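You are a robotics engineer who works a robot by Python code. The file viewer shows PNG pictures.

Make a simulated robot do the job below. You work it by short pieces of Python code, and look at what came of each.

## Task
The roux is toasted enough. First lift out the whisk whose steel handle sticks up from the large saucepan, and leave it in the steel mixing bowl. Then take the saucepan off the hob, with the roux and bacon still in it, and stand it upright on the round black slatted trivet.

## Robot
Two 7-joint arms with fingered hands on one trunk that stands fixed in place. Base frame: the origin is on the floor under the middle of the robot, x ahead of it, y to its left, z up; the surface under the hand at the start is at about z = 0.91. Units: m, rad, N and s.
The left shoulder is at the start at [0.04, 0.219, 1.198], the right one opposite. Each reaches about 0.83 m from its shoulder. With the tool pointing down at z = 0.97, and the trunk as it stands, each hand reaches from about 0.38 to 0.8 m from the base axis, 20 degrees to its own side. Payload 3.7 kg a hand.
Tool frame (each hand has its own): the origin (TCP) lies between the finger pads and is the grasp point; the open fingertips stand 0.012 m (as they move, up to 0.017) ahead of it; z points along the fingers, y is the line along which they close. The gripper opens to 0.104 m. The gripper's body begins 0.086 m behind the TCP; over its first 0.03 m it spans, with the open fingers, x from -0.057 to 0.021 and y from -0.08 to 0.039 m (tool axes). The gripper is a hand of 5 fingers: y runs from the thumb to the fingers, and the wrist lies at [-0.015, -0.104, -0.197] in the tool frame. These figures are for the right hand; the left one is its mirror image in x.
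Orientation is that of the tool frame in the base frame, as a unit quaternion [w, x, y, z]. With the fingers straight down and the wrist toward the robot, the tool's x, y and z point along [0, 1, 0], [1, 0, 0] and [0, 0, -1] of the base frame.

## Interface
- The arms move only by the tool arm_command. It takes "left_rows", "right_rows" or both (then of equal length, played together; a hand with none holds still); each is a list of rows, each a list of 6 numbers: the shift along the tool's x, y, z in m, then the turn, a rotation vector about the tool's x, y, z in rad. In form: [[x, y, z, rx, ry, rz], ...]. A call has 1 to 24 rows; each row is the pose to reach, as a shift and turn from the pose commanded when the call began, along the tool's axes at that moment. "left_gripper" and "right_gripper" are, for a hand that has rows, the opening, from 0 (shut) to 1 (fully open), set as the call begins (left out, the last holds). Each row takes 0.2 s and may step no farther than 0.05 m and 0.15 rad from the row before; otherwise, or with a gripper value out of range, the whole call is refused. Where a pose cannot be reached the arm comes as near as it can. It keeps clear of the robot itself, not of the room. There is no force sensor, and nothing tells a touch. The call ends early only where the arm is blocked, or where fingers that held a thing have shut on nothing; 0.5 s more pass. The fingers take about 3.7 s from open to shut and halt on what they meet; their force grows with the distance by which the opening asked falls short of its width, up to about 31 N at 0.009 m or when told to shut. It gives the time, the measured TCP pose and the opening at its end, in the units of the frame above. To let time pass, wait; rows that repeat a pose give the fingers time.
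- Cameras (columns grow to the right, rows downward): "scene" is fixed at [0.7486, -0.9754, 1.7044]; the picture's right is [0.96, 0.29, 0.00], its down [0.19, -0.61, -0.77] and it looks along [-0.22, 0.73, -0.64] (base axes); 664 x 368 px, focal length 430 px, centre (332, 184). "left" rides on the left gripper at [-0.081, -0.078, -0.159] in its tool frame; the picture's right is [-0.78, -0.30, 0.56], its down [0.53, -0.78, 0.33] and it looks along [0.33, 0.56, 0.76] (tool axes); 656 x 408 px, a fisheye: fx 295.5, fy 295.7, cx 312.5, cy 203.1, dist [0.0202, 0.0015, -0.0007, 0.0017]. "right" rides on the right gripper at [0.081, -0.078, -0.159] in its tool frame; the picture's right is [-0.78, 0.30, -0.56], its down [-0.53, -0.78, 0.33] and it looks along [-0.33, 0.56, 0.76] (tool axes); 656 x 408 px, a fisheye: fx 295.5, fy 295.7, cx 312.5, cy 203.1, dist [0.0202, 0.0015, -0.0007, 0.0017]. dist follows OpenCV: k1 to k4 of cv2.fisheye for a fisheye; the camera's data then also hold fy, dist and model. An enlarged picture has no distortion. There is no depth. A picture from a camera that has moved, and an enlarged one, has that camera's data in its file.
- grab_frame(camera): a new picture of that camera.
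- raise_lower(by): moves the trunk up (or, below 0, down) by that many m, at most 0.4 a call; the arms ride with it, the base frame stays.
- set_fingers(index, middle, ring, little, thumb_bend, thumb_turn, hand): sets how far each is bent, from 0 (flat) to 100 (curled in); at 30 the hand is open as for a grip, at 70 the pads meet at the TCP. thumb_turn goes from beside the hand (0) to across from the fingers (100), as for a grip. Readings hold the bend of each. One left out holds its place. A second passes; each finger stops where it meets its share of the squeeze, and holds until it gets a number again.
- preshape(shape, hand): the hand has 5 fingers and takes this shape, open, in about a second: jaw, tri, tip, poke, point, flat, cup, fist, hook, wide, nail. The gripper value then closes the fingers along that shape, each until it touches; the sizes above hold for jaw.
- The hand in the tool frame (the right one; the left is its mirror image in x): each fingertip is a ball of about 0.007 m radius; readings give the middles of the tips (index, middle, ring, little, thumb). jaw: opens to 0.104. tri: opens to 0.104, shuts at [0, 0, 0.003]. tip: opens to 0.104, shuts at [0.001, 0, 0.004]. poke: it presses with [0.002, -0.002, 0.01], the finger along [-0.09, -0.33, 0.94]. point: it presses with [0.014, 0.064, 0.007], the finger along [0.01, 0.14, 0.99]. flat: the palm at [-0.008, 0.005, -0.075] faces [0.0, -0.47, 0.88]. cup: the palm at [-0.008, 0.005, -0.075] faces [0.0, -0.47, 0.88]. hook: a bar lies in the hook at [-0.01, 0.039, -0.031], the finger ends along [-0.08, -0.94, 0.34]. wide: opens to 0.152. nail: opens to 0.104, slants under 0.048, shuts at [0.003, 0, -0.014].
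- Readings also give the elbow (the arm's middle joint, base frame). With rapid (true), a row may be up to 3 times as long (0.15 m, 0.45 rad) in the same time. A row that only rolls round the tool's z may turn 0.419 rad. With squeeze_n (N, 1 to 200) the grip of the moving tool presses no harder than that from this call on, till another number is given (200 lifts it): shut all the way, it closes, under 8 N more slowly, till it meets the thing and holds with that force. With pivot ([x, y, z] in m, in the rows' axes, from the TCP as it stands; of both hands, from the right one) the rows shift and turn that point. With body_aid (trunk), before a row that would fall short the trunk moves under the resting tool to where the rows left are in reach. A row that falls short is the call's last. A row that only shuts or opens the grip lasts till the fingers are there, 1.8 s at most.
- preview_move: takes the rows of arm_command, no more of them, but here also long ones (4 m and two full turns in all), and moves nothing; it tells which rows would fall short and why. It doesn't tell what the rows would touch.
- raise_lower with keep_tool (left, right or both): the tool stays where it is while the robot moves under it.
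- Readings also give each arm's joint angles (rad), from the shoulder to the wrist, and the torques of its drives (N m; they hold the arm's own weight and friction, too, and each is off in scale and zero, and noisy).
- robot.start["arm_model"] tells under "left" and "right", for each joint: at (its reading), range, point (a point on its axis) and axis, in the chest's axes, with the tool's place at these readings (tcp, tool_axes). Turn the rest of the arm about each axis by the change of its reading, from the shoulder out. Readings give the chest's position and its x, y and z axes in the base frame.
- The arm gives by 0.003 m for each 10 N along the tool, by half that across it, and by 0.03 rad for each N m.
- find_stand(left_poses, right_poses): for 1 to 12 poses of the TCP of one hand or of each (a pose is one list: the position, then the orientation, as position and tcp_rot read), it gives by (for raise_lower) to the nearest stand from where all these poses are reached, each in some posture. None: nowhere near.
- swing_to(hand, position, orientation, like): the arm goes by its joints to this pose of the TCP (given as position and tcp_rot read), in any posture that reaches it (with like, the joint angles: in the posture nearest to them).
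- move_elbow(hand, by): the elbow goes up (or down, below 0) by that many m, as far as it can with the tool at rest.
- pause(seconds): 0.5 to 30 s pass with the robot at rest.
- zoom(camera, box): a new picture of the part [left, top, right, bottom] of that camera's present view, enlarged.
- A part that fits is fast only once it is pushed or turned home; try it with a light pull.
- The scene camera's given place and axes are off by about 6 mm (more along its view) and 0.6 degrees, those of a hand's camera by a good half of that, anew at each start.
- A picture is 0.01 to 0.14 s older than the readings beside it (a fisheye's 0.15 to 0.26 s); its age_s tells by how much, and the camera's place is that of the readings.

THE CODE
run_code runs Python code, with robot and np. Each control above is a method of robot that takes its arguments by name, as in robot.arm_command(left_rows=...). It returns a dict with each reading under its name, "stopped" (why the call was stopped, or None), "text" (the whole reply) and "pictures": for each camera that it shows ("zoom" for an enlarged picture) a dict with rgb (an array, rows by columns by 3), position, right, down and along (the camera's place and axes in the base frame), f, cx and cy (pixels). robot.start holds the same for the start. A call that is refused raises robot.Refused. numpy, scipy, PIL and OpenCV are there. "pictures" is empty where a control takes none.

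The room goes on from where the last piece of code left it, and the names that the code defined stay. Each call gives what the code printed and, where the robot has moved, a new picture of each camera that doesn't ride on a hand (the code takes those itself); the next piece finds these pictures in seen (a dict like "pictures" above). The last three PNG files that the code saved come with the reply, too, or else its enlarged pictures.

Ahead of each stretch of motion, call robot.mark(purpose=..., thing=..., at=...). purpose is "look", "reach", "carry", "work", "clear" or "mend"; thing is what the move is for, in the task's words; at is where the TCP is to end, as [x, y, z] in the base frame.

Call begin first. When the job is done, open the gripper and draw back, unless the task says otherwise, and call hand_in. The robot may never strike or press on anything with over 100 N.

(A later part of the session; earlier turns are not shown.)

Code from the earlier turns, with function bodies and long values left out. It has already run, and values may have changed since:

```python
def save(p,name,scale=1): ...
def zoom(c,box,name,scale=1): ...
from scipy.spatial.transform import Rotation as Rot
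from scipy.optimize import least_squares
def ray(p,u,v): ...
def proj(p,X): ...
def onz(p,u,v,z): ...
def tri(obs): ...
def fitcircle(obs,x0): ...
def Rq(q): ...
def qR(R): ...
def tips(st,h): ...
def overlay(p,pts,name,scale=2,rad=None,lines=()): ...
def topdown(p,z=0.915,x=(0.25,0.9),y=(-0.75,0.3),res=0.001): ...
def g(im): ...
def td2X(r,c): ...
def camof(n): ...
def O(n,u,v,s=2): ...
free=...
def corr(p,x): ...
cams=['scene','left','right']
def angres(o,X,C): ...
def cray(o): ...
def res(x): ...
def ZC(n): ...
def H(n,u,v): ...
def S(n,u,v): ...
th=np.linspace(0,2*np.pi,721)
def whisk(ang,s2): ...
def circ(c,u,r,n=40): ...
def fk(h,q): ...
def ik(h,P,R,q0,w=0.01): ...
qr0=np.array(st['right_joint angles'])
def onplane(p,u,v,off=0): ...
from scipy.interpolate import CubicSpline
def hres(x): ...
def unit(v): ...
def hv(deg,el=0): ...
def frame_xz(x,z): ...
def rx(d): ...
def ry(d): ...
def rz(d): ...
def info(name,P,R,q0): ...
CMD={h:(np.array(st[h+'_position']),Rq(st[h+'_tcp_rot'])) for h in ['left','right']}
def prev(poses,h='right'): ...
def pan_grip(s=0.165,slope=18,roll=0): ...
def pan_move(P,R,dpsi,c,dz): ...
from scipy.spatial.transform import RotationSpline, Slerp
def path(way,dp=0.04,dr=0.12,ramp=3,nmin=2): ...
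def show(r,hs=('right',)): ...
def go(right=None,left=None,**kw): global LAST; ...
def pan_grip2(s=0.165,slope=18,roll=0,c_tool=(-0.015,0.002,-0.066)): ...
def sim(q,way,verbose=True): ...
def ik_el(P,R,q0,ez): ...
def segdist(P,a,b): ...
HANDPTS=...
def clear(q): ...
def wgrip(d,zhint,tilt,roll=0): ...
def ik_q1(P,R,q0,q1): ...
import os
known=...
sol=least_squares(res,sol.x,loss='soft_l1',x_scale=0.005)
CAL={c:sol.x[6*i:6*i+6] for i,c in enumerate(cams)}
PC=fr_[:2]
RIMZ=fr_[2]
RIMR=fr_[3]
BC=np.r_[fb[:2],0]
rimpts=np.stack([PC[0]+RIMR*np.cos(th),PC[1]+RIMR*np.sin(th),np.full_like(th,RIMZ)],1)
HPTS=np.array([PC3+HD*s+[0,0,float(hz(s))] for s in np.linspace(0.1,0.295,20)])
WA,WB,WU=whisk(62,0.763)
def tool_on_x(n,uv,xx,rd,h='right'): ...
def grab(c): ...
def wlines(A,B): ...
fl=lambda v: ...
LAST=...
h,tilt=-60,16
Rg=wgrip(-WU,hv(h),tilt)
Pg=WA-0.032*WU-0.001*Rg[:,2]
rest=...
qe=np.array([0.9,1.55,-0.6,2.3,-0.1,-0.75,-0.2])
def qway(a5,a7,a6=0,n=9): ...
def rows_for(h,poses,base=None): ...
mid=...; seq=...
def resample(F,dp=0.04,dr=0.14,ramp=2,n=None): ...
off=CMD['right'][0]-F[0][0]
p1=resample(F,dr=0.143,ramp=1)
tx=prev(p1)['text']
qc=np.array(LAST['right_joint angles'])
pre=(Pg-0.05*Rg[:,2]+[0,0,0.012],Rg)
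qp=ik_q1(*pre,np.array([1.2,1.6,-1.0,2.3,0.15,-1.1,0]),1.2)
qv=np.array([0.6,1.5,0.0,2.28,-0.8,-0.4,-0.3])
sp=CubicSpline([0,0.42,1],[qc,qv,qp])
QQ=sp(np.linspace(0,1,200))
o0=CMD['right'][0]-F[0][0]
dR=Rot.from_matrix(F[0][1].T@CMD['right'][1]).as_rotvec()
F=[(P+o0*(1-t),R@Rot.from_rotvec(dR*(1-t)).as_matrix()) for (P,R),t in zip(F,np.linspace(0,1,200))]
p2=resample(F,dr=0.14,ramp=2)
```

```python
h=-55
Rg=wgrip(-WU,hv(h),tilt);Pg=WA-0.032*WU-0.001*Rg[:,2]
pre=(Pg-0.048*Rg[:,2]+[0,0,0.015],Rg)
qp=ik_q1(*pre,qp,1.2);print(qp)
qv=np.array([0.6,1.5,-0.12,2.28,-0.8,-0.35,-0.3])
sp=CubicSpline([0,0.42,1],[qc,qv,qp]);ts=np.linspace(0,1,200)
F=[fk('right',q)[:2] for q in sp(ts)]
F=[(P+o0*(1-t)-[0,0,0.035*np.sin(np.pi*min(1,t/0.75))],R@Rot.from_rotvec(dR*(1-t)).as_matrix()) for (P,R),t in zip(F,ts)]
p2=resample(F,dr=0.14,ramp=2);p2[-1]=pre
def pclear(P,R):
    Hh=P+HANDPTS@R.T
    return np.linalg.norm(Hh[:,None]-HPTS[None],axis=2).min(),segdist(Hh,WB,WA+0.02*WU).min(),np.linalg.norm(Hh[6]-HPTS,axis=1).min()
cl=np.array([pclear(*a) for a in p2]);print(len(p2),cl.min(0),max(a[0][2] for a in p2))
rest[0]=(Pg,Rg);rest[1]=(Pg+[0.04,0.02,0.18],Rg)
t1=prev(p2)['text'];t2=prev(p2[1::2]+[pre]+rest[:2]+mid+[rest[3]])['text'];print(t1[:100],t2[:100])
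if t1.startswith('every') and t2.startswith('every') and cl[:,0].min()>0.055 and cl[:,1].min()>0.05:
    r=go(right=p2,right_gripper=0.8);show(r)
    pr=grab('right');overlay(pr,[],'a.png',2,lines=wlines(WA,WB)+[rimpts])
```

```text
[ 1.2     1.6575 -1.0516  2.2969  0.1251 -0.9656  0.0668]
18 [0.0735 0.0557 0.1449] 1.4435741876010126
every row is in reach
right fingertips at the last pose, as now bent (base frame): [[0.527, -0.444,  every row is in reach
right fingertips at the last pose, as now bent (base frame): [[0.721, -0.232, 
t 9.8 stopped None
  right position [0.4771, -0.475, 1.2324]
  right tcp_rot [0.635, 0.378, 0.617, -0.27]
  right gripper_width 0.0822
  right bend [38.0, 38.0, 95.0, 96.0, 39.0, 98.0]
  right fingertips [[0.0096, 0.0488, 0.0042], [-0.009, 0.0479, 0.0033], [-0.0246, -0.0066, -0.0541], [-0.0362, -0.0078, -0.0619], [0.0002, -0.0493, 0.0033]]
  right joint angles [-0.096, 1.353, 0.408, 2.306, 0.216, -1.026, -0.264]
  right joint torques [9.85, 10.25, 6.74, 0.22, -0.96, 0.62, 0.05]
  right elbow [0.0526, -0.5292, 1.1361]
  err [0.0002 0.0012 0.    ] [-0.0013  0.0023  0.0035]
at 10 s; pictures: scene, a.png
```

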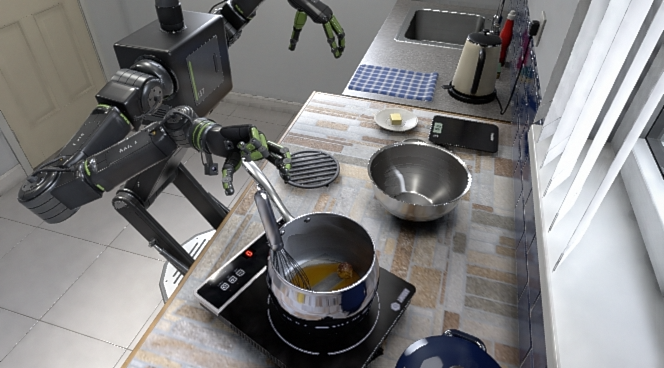

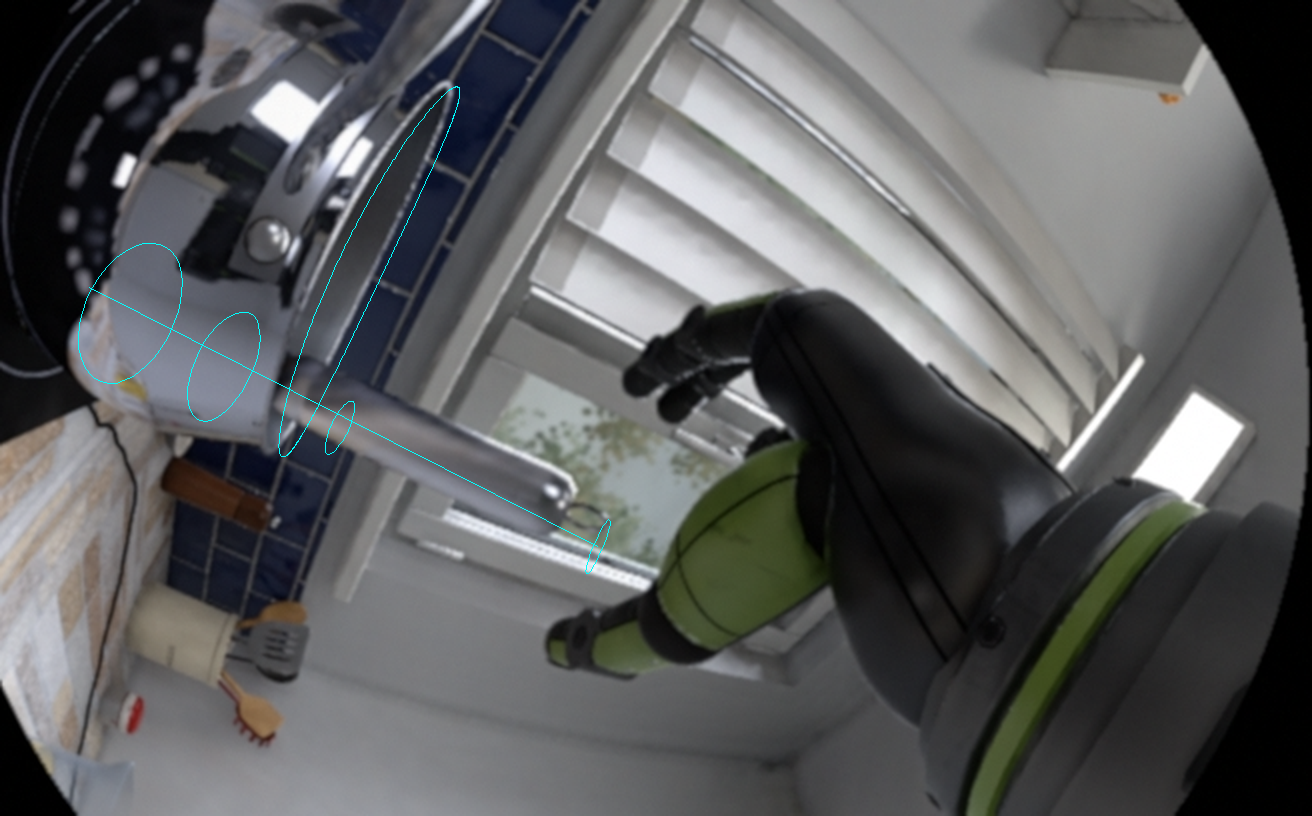

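```python
r2=LAST
zoom('right',[120,130,380,350],'r_w');overlay(ZC('r_w'),tips(r2,'right')[[0,1,4]],'a.png',2,0.007,lines=[rimpts])
zoom('right',[100,20,260,235],'r_w2');overlay(ZC('r_w2'),[],'b.png',2,0.007,lines=[rimpts,HPTS])
zoom('scene',[200,120,320,260],'s_4');overlay(ZC('s_4'),tips(r2,'right')[[0,1,4]],'c.png',2,0.007,lines=[rimpts]+wlines(WA,WB))
for f in ['r_w.png','r_w2.png','s_4.png']: os.remove(f)
```

```text
r_w (656, 656, 3) {'position': array([ 0.3281, -0.3807,  1.1489]), 'right': array([-0.1514,  0.5253,  0.8373]), 'down': array([-0.4864, -0.7771,  0.3995]), 'along': array([ 0.8606, -0.3468,  0.3732]), 'f': 605.0, 'cx': 503.1, 'cy': 224.5, 'age_s': 0.163}
r_w2 (656, 656, 3) {'position': array([ 0.3281, -0.3807,  1.1489]), 'right': array([-0.1514,  0.5253,  0.8373]), 'down': array([-0.4864, -0.7771,  0.3995]), 'along': array([ 0.8606, -0.3468,  0.3732]), 'f': 651.4, 'cx': 718.1, 'cy': 571.2, 'age_s': 0.163}
s_4 (368, 664, 3) {'position': array([ 0.7486, -0.9754,  1.7044]), 'right': array([0.9572, 0.2894, 0.    ]), 'down': array([ 0.1857, -0.6143, -0.7669]), 'along': array([-0.2219,  0.7341, -0.6418]), 'f': 1130.4, 'cx': 521.3, 'cy': 168.2, 'age_s': 0.058}
at 10 s; pictures: a.png, b.png, c.png
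```

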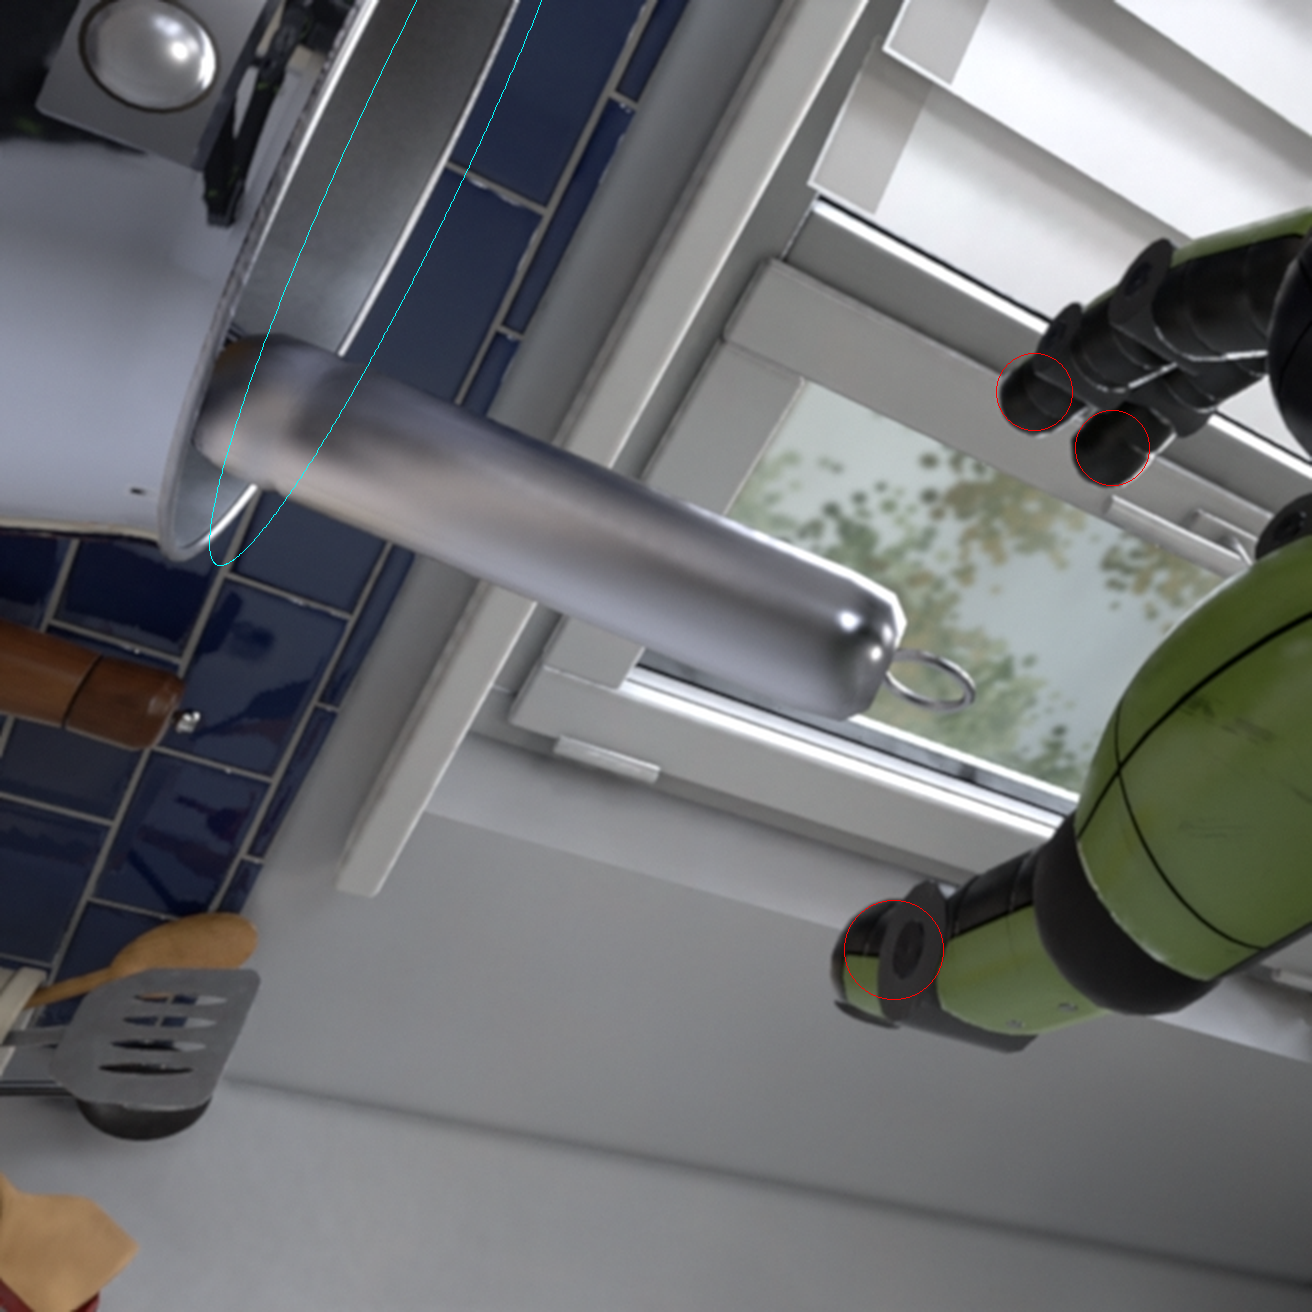

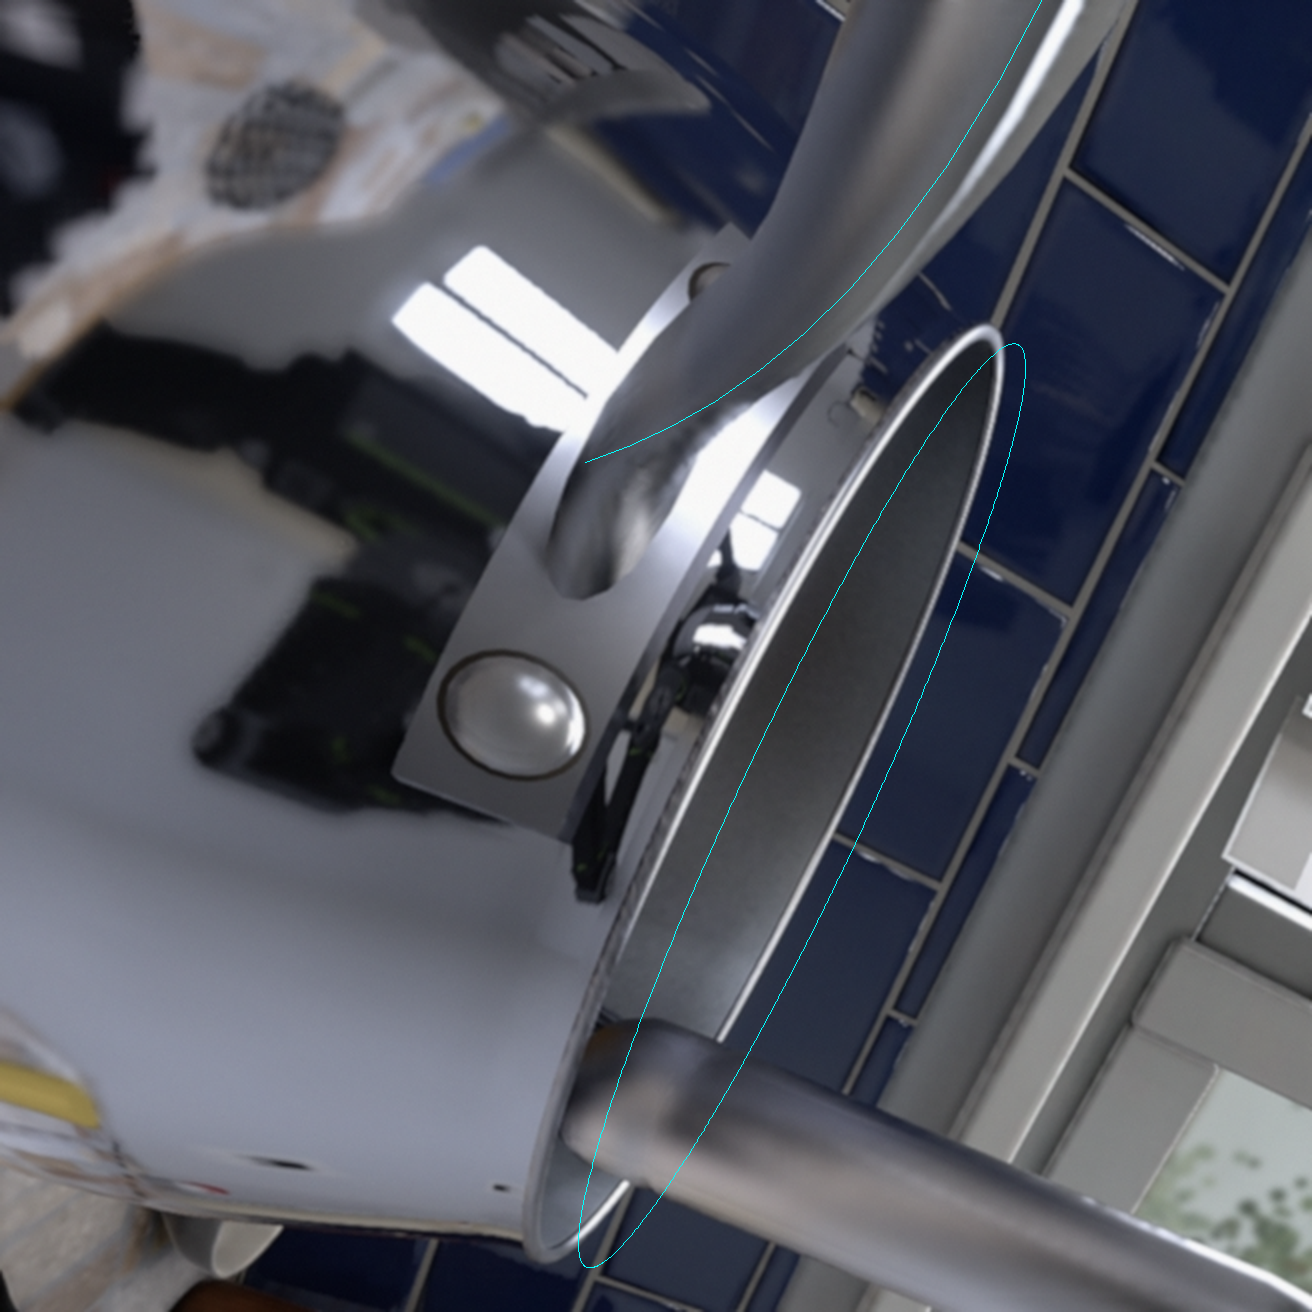

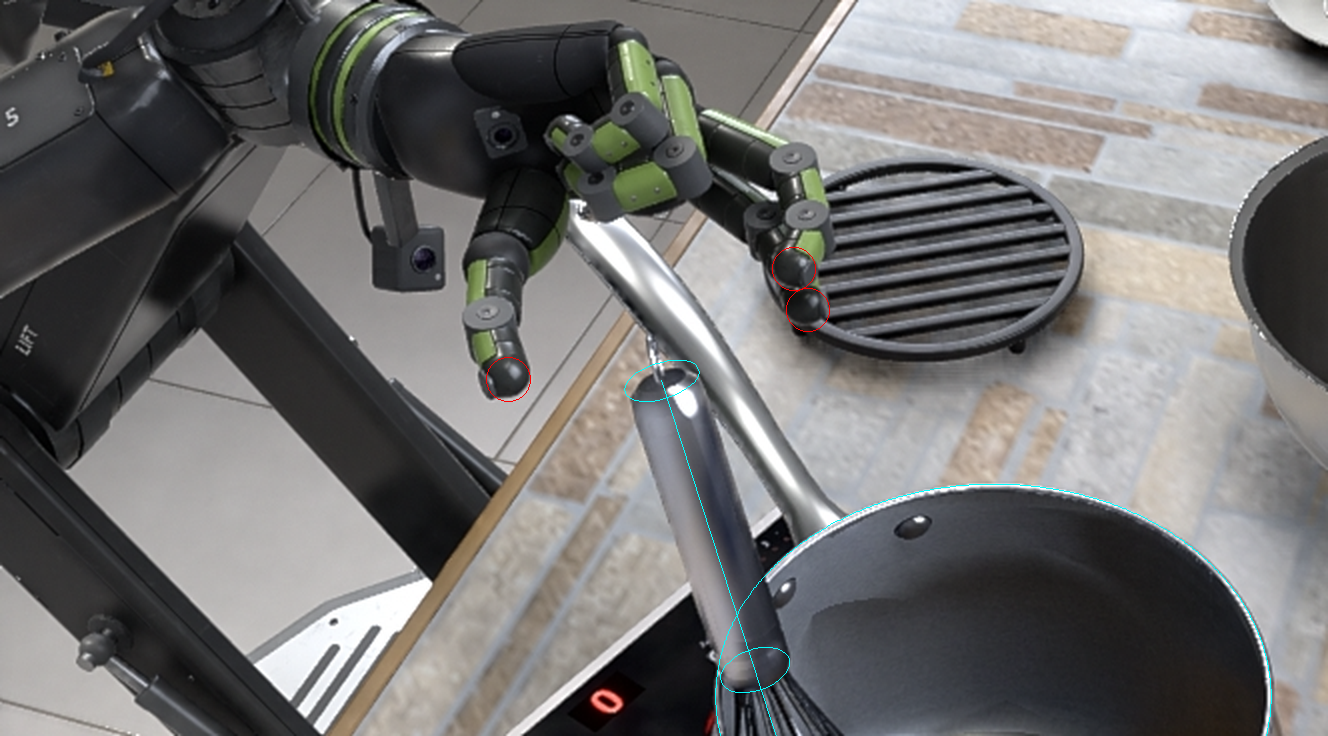

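```python
t2=tips(r2,'right')
known+=[(t2[0],O('r_w',1036,396)),(t2[1],O('r_w',1109,448)),(t2[4],O('r_w',882,958)),(t2[4],O('s_4',505,376)),(t2[1],O('s_4',794,267)),(t2[0],O('s_4',806,308))]
free.append([O('l_pan',1163,780),O('r_w2',512,715)])
free.append([O('s_2',461,27),O('r_w',880,660)])
kn2=[(X,cray(o)) for X,o in known];fr2=[[cray(o) for o in t] for t in free]
rimobs=[O('s_w',*a,1) for a in [(420,27),(330,42),(500,40),(570,85),(609,160),(590,235),(520,298),(400,324),(300,295),(240,240),(221,190)]]+\
 [O('r_pan',*a) for a in [(940,265),(850,295),(803,380),(1050,300),(1150,385),(1220,475)]]+\
 [O('l_pan',*a) for a in [(643,735),(690,793),(800,809),(1000,781),(700,632),(1050,420),(1250,365)]]+\
 [O('r_w2',*a) for a in [(985,328),(890,420),(790,580),(680,795),(600,980),(533,1200),(545,1255),(720,1040),(835,830),(958,540)]]
rim2=[cray(o) for o in rimobs]
def res2(x):
    C={c:(x[6*i:6*i+3],Rot.from_rotvec(x[6*i+3:6*i+6]).as_matrix()) for i,c in enumerate(cams)}
    tt=np.linspace(0,2*np.pi,721);cp=np.stack([x[19]+x[22]*np.cos(tt),x[20]+x[22]*np.sin(tt),np.full_like(tt,x[21])],1);tg=np.stack([-np.sin(tt),np.cos(tt),0*tt],1)
    out=[]
    for o in rim2:
        t,R=C[o[0]];d=unit(o[2]@R@o[3]);a=o[1]+o[2]@t
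        i=np.linalg.norm(np.cross(cp-a,d),axis=1).argmin()
        out.append(unit(np.cross(d,tg[i]))@(cp[i]-a)/0.0006)
    return np.r_[res(x[:19]),out]
sol2=least_squares(res2,np.r_[sol.x,PC,RIMZ-0.005,RIMR],loss='soft_l1',x_scale=0.005)
print(sol2.x[:18].reshape(3,6),sol2.x[18:],np.median(abs(sol2.fun)),np.round(sol2.fun[-125:],1))
```

```text
[[ 0.0021  0.0028 -0.0104 -0.0082  0.0136 -0.0117]
 [-0.0011  0.001   0.0041  0.0081  0.0013  0.0012]
 [-0.0015  0.0036 -0.0005 -0.0014 -0.0005  0.0023]] [ 0.9073  0.5987 -0.4888  1.1122  0.0954] 0.2312655881768766 [-0.1  0.1 -0.1  0.1 -0.1  0.1  0.   0.1 -0.1 -0.  -0.1  0.1 -0.3 -0.9
 -0.8  0.3  0.9  0.8  1.5  0.6  0.   1.9  0.7  0.4  1.9  1.8  0.3  0.3
  0.2 -0.1  0.8  1.   0.6  2.2  1.   1.4  1.2  0.6  0.7  0.8  0.1  0.
  0.7 -0.3  0.4  0.8 -0.3  0.5  1.6 -1.2  0.6  1.   0.2  0.2  0.2  1.6
  0.8 -0.1  0.5  0.5 -0.1  0.3  0.6  1.4  0.2 -0.7  1.4  1.1  0.6  1.5
  0.9  0.2  0.4  0.6 -1.3 -0.8  1.4 -1.2 -0.4  0.3  1.   1.2  0.2  0.2
 -0.5  1.2 -0.1 -0.2 -0.1  0.3 -0.5  0.2  0.1 -1.4 -0.5 -0.8  1.8  1.6
 -0.2  0.2 -0.  -0.6 -0.6  0.7  1.6 -1.1  0.1 -0.5 -1.4 -0.9  0.8  1.3
  1.9 -1.   0.1  0.4  0.2 -0.1 -0.5 -1.  -1.8 -0.   3.4  1.4 -0. ]
at 10 s; pictures: none, as the robot has not moved
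```

```python
CAL1=dict(CAL);CAL2={c:sol2.x[6*i:6*i+6] for i,c in enumerate(cams)}
def plane(a,b):
    o,d1=ray(*a);o,d2=ray(*b);return o,unit(np.cross(d1,d2))
for CAL in [CAL2,CAL1]:
    o,n=plane(H('r_w',880,660),H('r_w',290,410))
    out=[]
    for uv in [(461,27),(662,650)]:
        a,dd=ray(*H('s_2',*uv));out.append(a+dd*((o-a)@n)/(dd@n))
    print(out,unit(out[0]-out[1]),np.linalg.norm(out[0]-out[1]),tri([H('s_2',461,27),H('r_w',880,660)]),proj(ZC('r_w'),out[1])*2)
WA,WB=out;WU=unit(WA-WB)
Pm,Rm=np.array(r2['right_position']),Rq(r2['right_tcp_rot'])
print(Rm.T@(WA-Pm),Rm.T@WU)
for n,uv,xx in [('r pip',(677,153),-0.037),('r dip',(597,183),-0.035),('l pip',(628,110),-0.052),('l dip',(577,142),-0.048),('m pip',(791,157),-0.019),('palmcam',(505,136),-0.03)]:
    print(n,tool_on_x('s_4',uv,xx,r2))
```

```text
[array([ 0.4879, -0.4943,  1.2241]), array([ 0.5187, -0.5098,  1.1117])] [-0.2619  0.132   0.956 ] 0.11756872481107279 (array([ 0.4864, -0.4925,  1.2213]), [0.0007639807225057961, 0.0007639807225056078]) [[224.5441 382.2318]]
[array([ 0.4876, -0.4944,  1.228 ]), array([ 0.5177, -0.5093,  1.1164])] [-0.2588  0.1273  0.9575] 0.11657509685525204 (array([ 0.4829, -0.4887,  1.219 ]), [0.0024840673975709176, 0.002484067397570896]) [[271.0376 401.9321]]
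[ 0.0029 -0.0032  0.0221] [-0.9542  0.0035 -0.299 ]
r pip [-0.037   0.0237 -0.036 ]
r dip [-0.035  -0.0037 -0.0355]
l pip [-0.052   0.0128 -0.0456]
l dip [-0.048  -0.0057 -0.0423]
m pip [-0.019   0.0597 -0.039 ]
palmcam [-0.03   -0.0284 -0.0798]
at 10 s; pictures: none, as the robot has not moved
```

```python
CAL={c:0.65*CAL2[c]+0.35*CAL1[c] for c in cams}
WA=np.array([0.4862,-0.4922,1.2218]);WU=unit([-0.261,0.131,0.956]);WB=WA-0.117*WU
Rg=wgrip(-WU,hv(-55),15);Pg=WA-0.033*WU-0.001*Rg[:,2]
print(Pg,pclear(Pg,Rg))
robot.mark(purpose='reach',thing='whisk',at=fl(Pg))
p3=path([CMD['right'],(Pg,Rg)],dp=0.015,ramp=2);print(len(p3))
r=go(right=p3,right_gripper=0.5);show(r)
if not r['stopped']:
    r=go(right=[(Pg,Rg)],right_gripper=0.0);show(r)
zoom('right',[170,130,400,350],'r_w3');overlay(ZC('r_w3'),tips(r,'right')[[0,1,4]],'a.png',2,0.007)
zoom('scene',[220,150,320,260],'s_5',2)
os.remove('r_w3.png')
```

```text
[ 0.4942 -0.4957  1.1902] (np.float64(0.062095158971066905), np.float64(0.047318114146642644), np.float64(0.11555421099924969))
5
t 11.1 stopped None
  right position [0.4954, -0.4948, 1.1925]
  right tcp_rot [0.649, 0.371, 0.604, -0.278]
  right gripper_width 0.0513
  right bend [50.0, 50.0, 95.0, 96.0, 50.0, 100.0]
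  right fingertips [[0.0092, 0.0327, 0.0039], [-0.0089, 0.0326, 0.0043], [-0.025, -0.0065, -0.0568], [-0.0374, -0.0081, -0.0616], [-0.0001, -0.0336, 0.0028]]
  right joint angles [-0.12, 1.243, 0.309, 2.222, 0.01, -0.881, -0.25]
  right joint torques [8.91, 9.86, 7.4, 1.3, -0.92, 0.73, 0.03]
  right elbow [0.0461, -0.5177, 1.0993]
  err [0.0012 0.0009 0.0023] [-0.0038  0.0028  0.0021]
t 14.0 stopped None
  right position [0.4953, -0.4946, 1.1936]
  right tcp_rot [0.648, 0.371, 0.605, -0.277]
  right gripper_width 0.0125
  right bend [64.0, 65.0, 100.0, 100.0, 62.0, 100.0]
  right fingertips [[0.007, 0.0142, 0.0046], [-0.009, 0.0142, 0.0039], [-0.0253, -0.0054, -0.0649], [-0.037, -0.0049, -0.0696], [0.0008, -0.0195, 0.0035]]
  right joint angles [-0.122, 1.244, 0.316, 2.222, 0.017, -0.881, -0.251]
  right joint torques [9.28, 10.03, 7.09, 1.07, -0.99, 0.12, -0.1]
  right elbow [0.0463, -0.5214, 1.097]
  err [0.0011 0.0011 0.0034] [-0.0048  0.006   0.0021]
r_w3 (656, 656, 3) {'position': array([ 0.3502, -0.4027,  1.103 ]), 'right': array([-0.1749,  0.5552,  0.8131]), 'down': array([-0.4982, -0.7622,  0.4134]), 'along': array([ 0.8493, -0.3328,  0.4099]), 'f': 728.0, 'cx': 414.5, 'cy': 213.4, 'age_s': 0.168}
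s_5 (368, 664, 3) {'position': array([ 0.7486, -0.9754,  1.7044]), 'right': array([0.9572, 0.2894, 0.    ]), 'down': array([ 0.1857, -0.6143, -0.7669]), 'along': array([-0.2219,  0.7341, -0.6418]), 'f': 1438.8, 'cx': 539.4, 'cy': 113.7, 'age_s': 0.095}
at 15 s; pictures: scene, a.png, s_5.png
```

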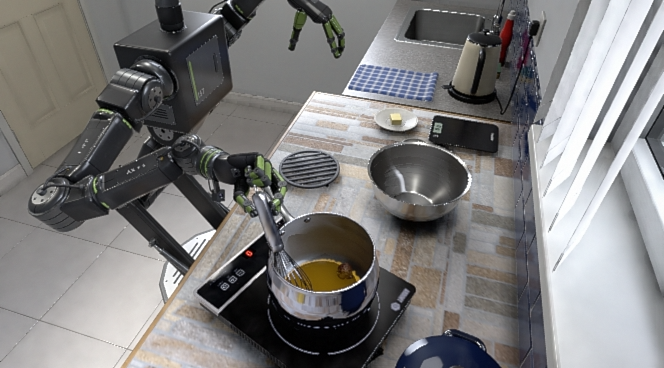

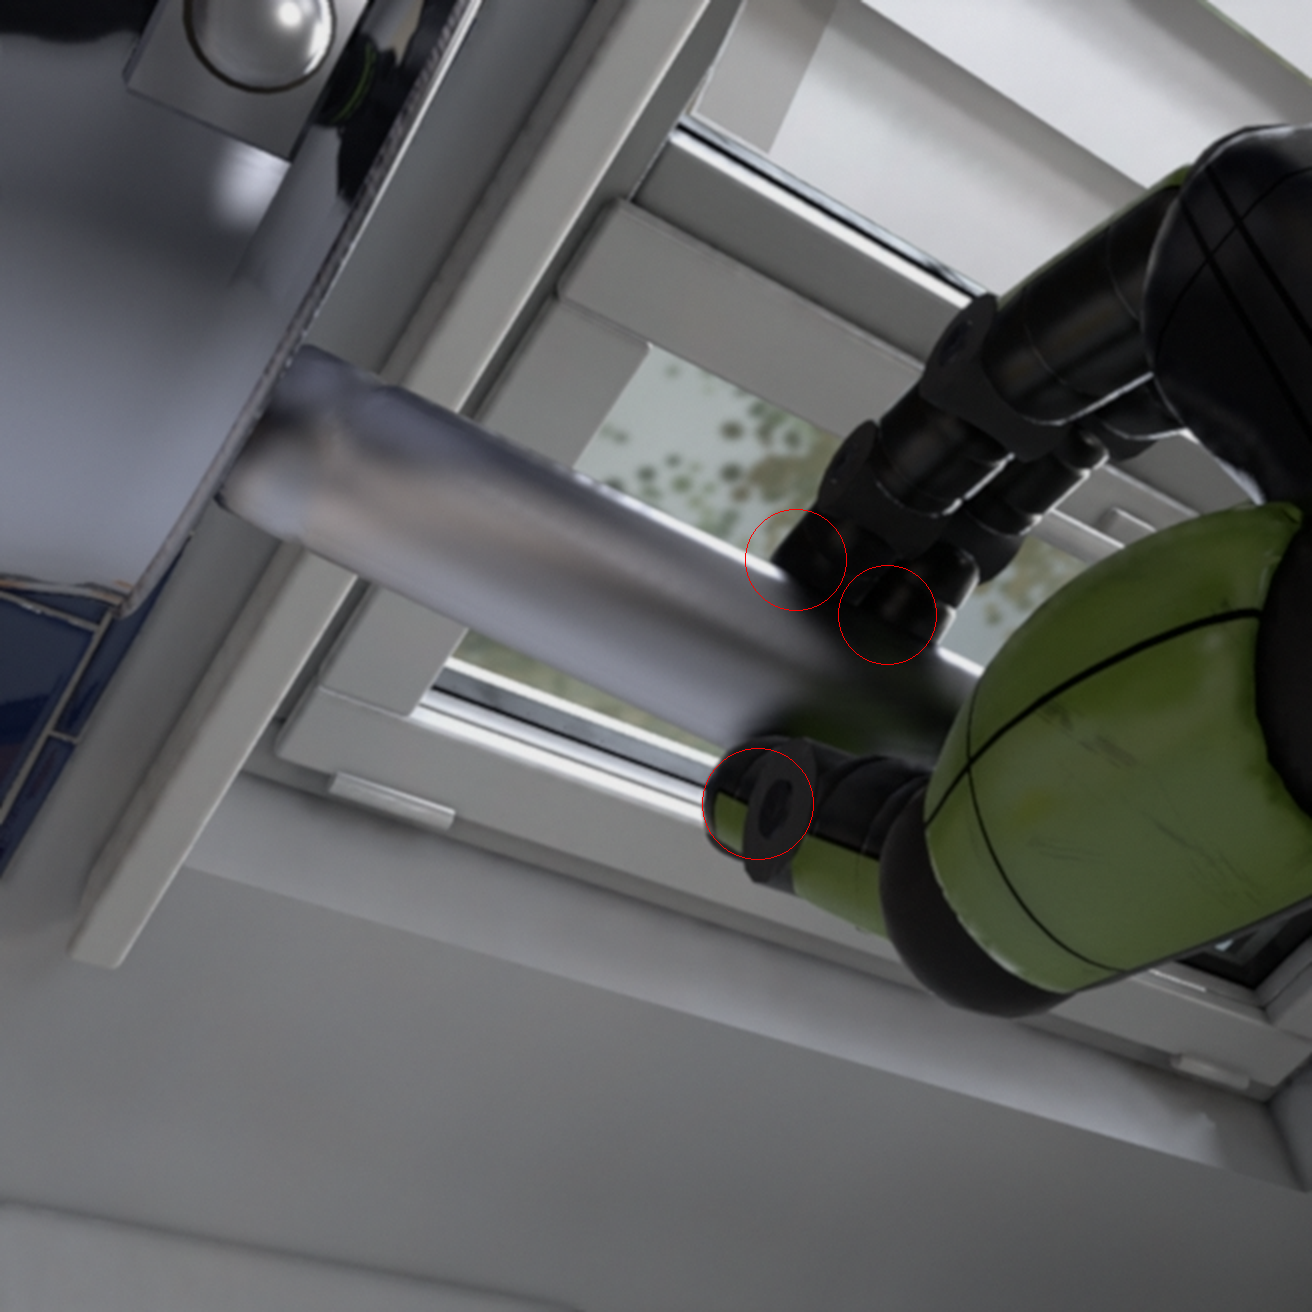

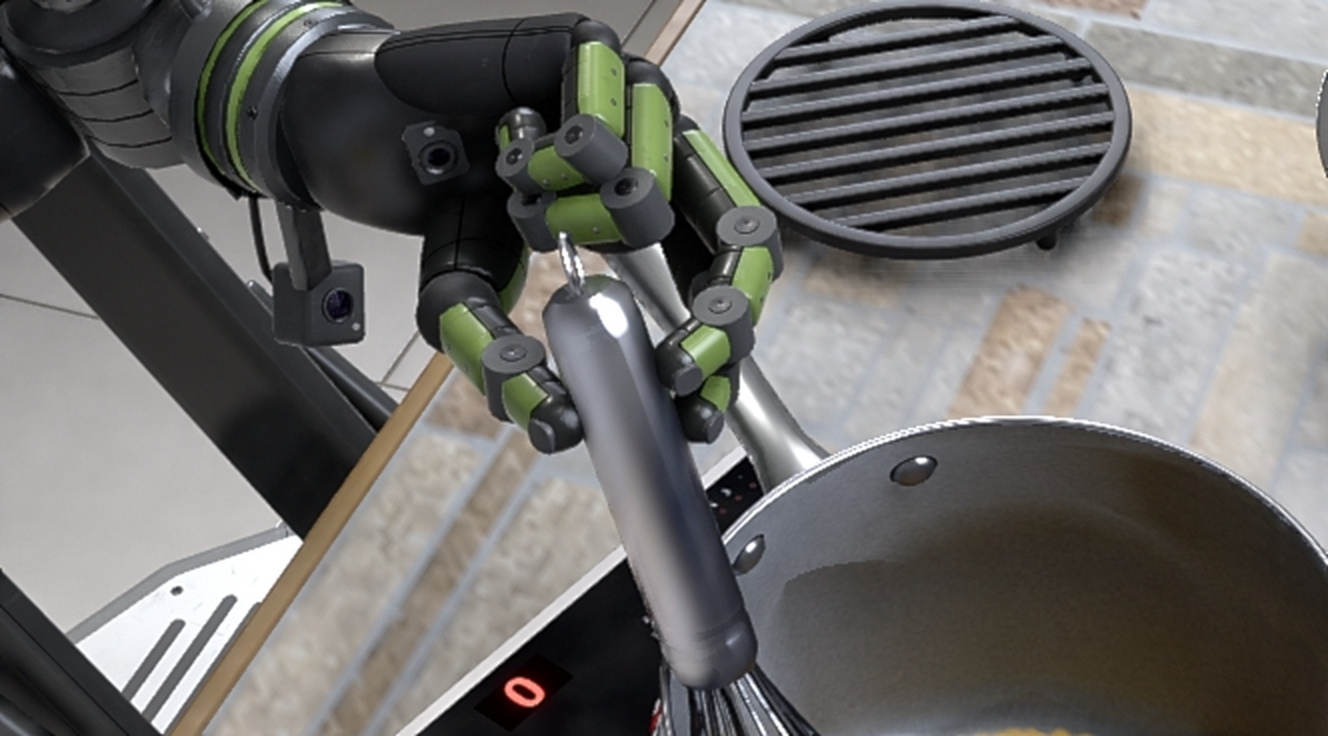

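```python
zoom('scene',[262,215,382,305],'s_6',2)
PC=np.array([0.598,-0.488]);PC3=np.r_[PC,0];RIMZ=1.112
rimpts=np.stack([PC[0]+RIMR*np.cos(th),PC[1]+RIMR*np.sin(th),np.full_like(th,RIMZ)],1)
Rb=wgrip(hv(60,-28),[0,0,-1],15,8)
head=BC+0.05*hv(60)+[0,0,0.955];Pb=head-hv(60,-28)*0.195
ax=np.cross(WU,[0,0,1]);Rup=Rot.from_rotvec(unit(ax)*np.arcsin(np.linalg.norm(ax))*0.9).as_matrix()@Rg
Rhalf=Slerp([0,1],Rot.from_matrix([Rg,Rup]))(0.3).as_matrix()
Pl_=np.array([0.575,-0.465,1.365])
p4=path([(Pg,Rg),(Pg+[0.03,0.008,0.06],Rhalf),(Pl_,Rup)],dp=0.025,dr=0.1,ramp=2)
dl=Rg.T@-WU
for P,R in p4:
    ws=[(P+R@dl*(0.084+s),rr) for s,rr in [(0,.011),(.03,.017),(.06,.027),(.085,.033),(.105,.034)]]
    print(np.round(P,3),round(min(np.linalg.norm(rimpts-c,axis=1).min()-rr for c,rr in ws),3),np.round(ws[-1][0],3),np.round(pclear(P,R)[0],3))
print(prev(p4)['text'])
```

```text
s_6 (368, 664, 3) {'position': array([ 0.7486, -0.9754,  1.7044]), 'right': array([0.9572, 0.2894, 0.    ]), 'down': array([ 0.1857, -0.6143, -0.7669]), 'along': array([-0.2219,  0.7341, -0.6418]), 'f': 1758.5, 'cx': 372.9, 'cy': -126.8, 'age_s': 0.095}
[ 0.498 -0.495  1.198] 0.005 [ 0.546 -0.519  1.017] 0.071
[ 0.507 -0.493  1.215] 0.012 [ 0.551 -0.515  1.033] 0.069
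[ 0.517 -0.49   1.236] 0.018 [ 0.557 -0.51   1.052] 0.065
[ 0.527 -0.487  1.256] 0.022 [ 0.562 -0.504  1.071] 0.071
[ 0.537 -0.483  1.277] 0.026 [ 0.566 -0.498  1.091] 0.087
[ 0.546 -0.479  1.298] 0.033 [ 0.57  -0.492  1.111] 0.108
[ 0.556 -0.475  1.319] 0.039 [ 0.574 -0.485  1.131] 0.132
[ 0.565 -0.471  1.34 ] 0.047 [ 0.577 -0.477  1.151] 0.157
[ 0.572 -0.467  1.357] 0.055 [ 0.579 -0.471  1.168] 0.179
[ 0.575 -0.465  1.365] 0.059 [ 0.58  -0.468  1.176] 0.19
every row is in reach
right fingertips at the last pose, as now bent (base frame): [[0.59, -0.459, 1.359], [0.59, -0.462, 1.374], [0.54, -0.42, 1.407], [0.537, -0.419, 1.42], [0.562, -0.477, 1.367]]
at 15 s; pictures: scene, s_6.png
```

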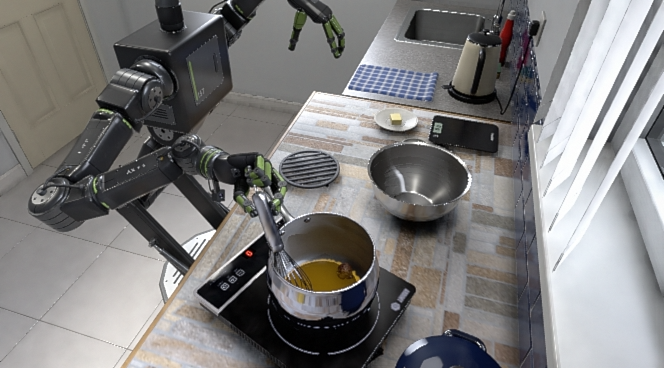

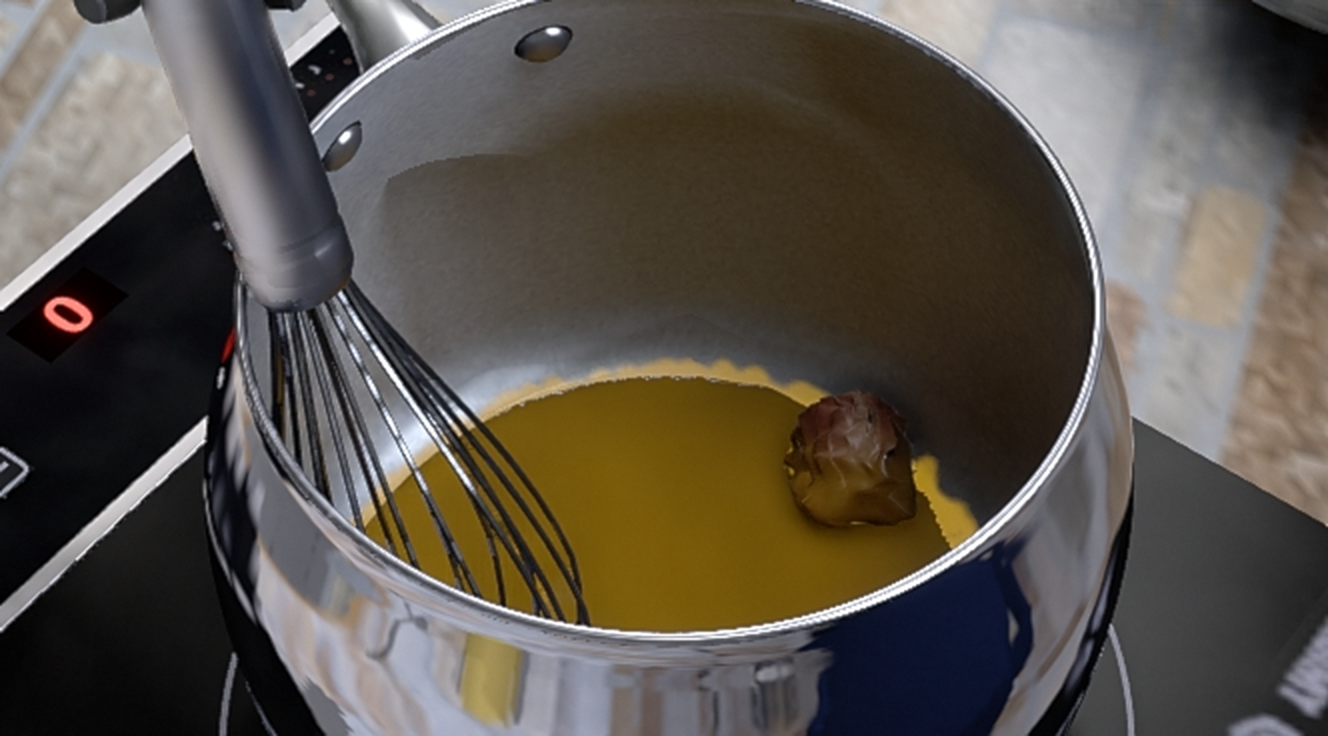

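```python
robot.mark(purpose='carry',thing='whisk',at=fl(Pb))
r=go(right=p4);show(r);r3=r
zoom('scene',[230,60,430,320],'s_7',2)
zoom('right',[60,80,400,350],'r_w4',2)
```

```text
t 17.4 stopped None
  right position [0.5764, -0.4662, 1.3679]
  right tcp_rot [0.55, 0.372, 0.692, -0.284]
  right gripper_width 0.0138
  right bend [63.0, 68.0, 100.0, 100.0, 61.0, 98.0]
  right fingertips [[0.0035, 0.0153, 0.0049], [-0.0092, 0.0112, 0.0031], [-0.025, -0.0044, -0.0654], [-0.037, -0.0049, -0.0696], [0.0057, -0.0176, 0.0021]]
  right joint angles [-0.173, 2.337, 0.339, 1.684, 1.047, -0.648, -0.077]
  right joint torques [15.26, 7.62, 6.5, -3.6, -1.08, 0.59, 0.02]
  right elbow [0.0959, -0.4421, 1.4141]
  err [ 0.0014 -0.0012  0.0029] [-0.0051  0.0003  0.0004]
s_7 (368, 664, 3) {'position': array([ 0.7486, -0.9754,  1.7044]), 'right': array([0.9572, 0.2894, 0.    ]), 'down': array([ 0.1857, -0.6143, -0.7669]), 'along': array([-0.2219,  0.7341, -0.6418]), 'f': 608.7, 'cx': 334.8, 'cy': 175.5, 'age_s': 0.099}
r_w4 (656, 656, 3) {'position': array([ 0.4144, -0.3677,  1.3243]), 'right': array([0.0325, 0.4564, 0.8892]), 'down': array([-0.3945, -0.8116,  0.4309]), 'along': array([ 0.9184, -0.3647,  0.1537]), 'f': 413.1, 'cx': 518.9, 'cy': 298.9, 'age_s': 0.171}
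at 17 s; pictures: scene, s_7.png, r_w4.png
```

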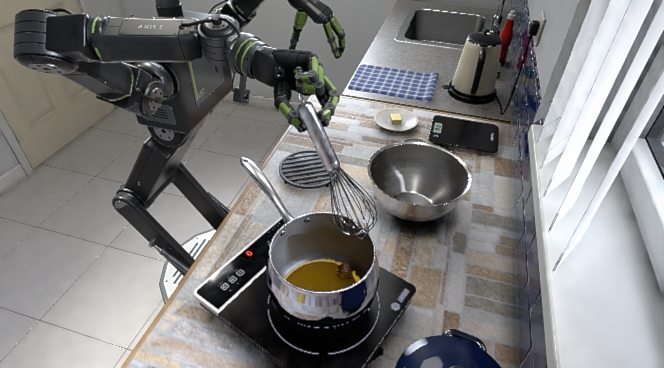

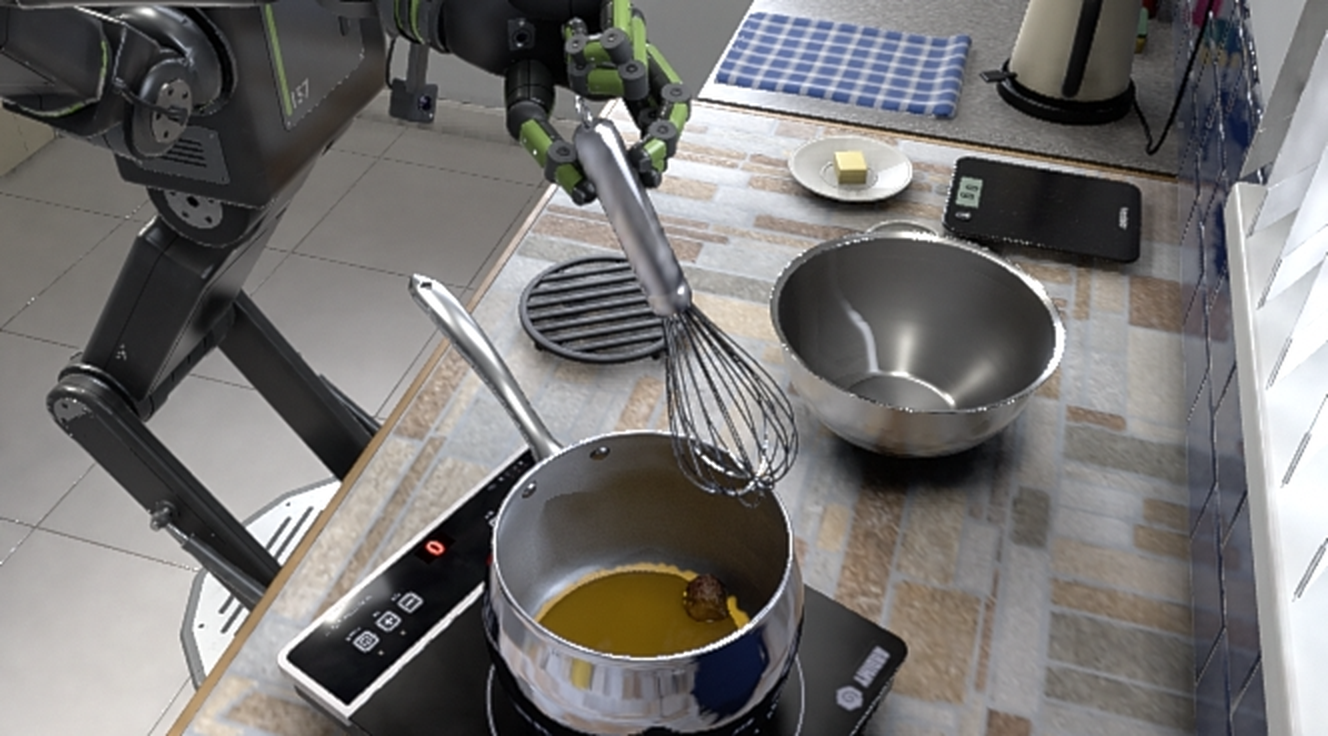

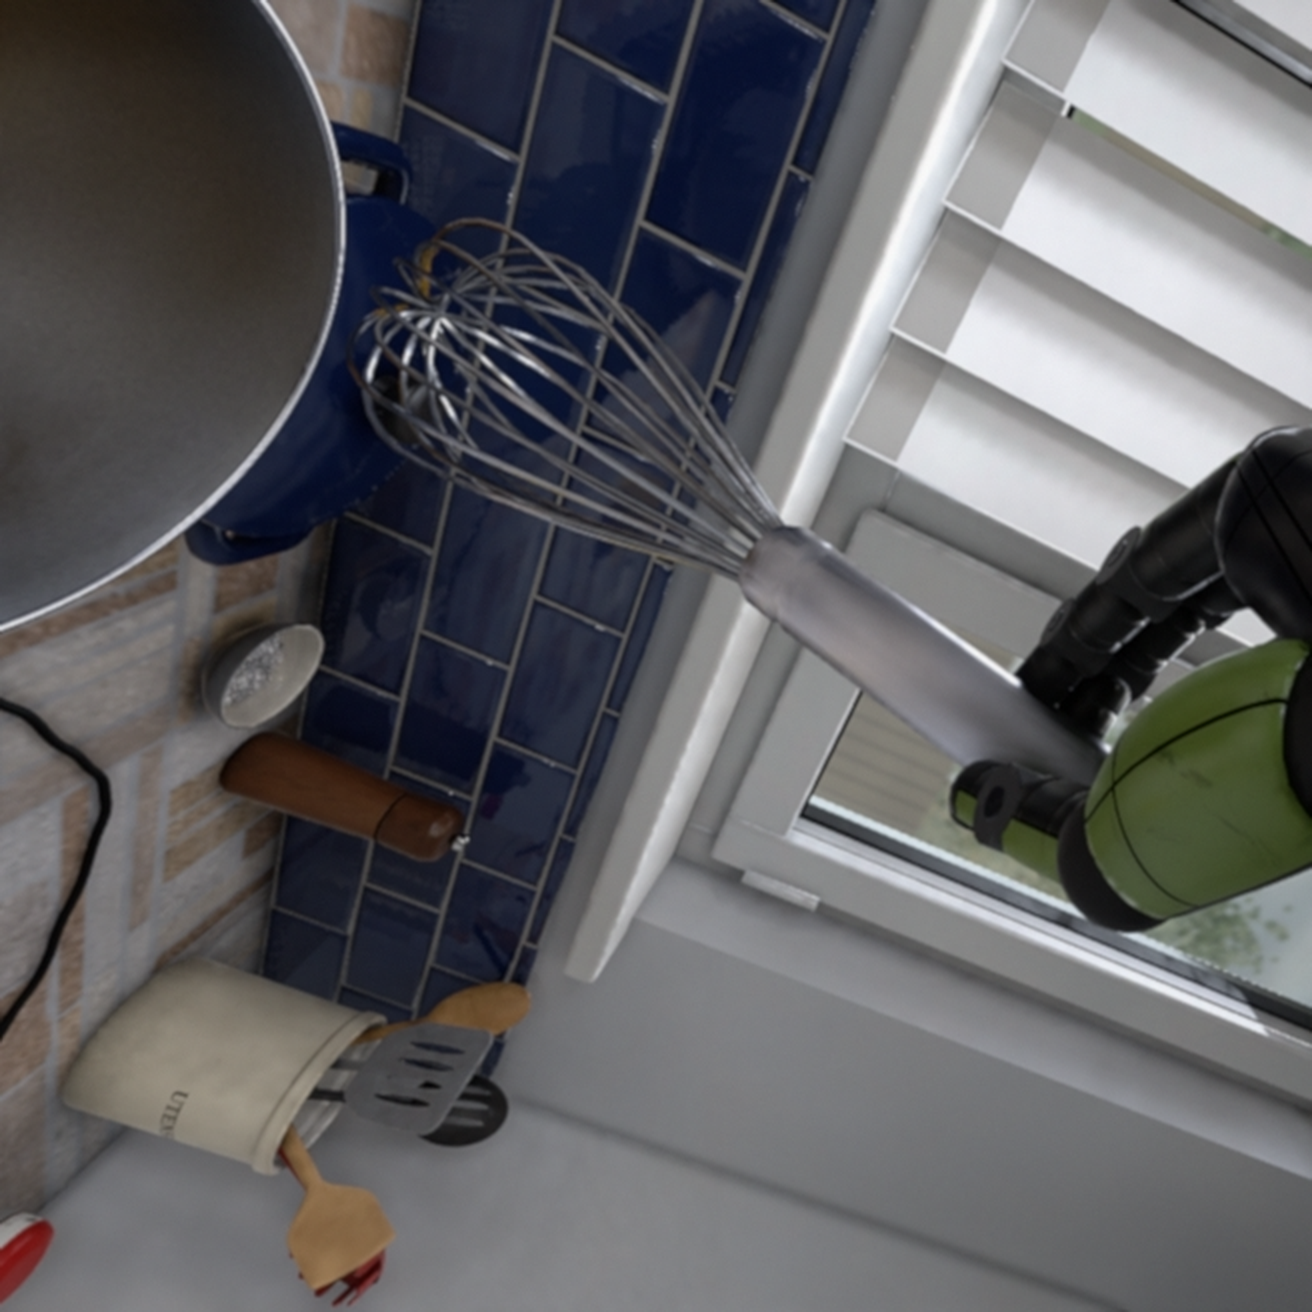

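```python
Pm,Rm=np.array(r3['right_position']),Rq(r3['right_tcp_rot'])
Bw,e=tri([H('s_7',674,305),H('r_w4',762,552)]);print(Bw,e)
Tw,e=tri([H('s_7',757,490),H('r_w4',415,300)]);print(Tw,e)
Bt=Rm.T@(Bw-Pm);Tt=Rm.T@(Tw-Pm);print(Bt,Tt,unit(Tt-Bt),np.linalg.norm(Tt-Bt))
G0=np.array([0.0015,-0.002,0.003]);print(unit(Bt-G0),np.linalg.norm(Bt-G0))
dl=unit(Tt-G0);print(dl,np.linalg.norm(Tt-G0))
def wl_tool(P,R):
    g_=P+R@G0;u=R@dl;return [[g_-0.03*u,g_+0.225*u]]+[circ(g_+u*s,u,r) for s,r in [(-.03,.012),(.086,.012),(.16,.031),(.185,.035),(.205,.03)]]
overlay(ZC('s_7'),[],'a.png',2,lines=wl_tool(Pm,Rm));overlay(ZC('r_w4'),[],'b.png',2,lines=wl_tool(Pm,Rm))
```

```text
[ 0.609  -0.4703  1.2889] [0.0007838855193705142, 0.0007838855193704102]
[ 0.6655 -0.472   1.1598] [0.0004165222993878297, 0.00041652229938781826]
[0.0721 0.0234 0.0397] [0.1905 0.0671 0.1023] [0.8404 0.3102 0.4444] 0.1408895460536017
[0.8455 0.3038 0.4392] 0.0835279737498728
[0.8423 0.3078 0.4425] 0.2244150605990262
at 17 s; pictures: a.png, b.png
```

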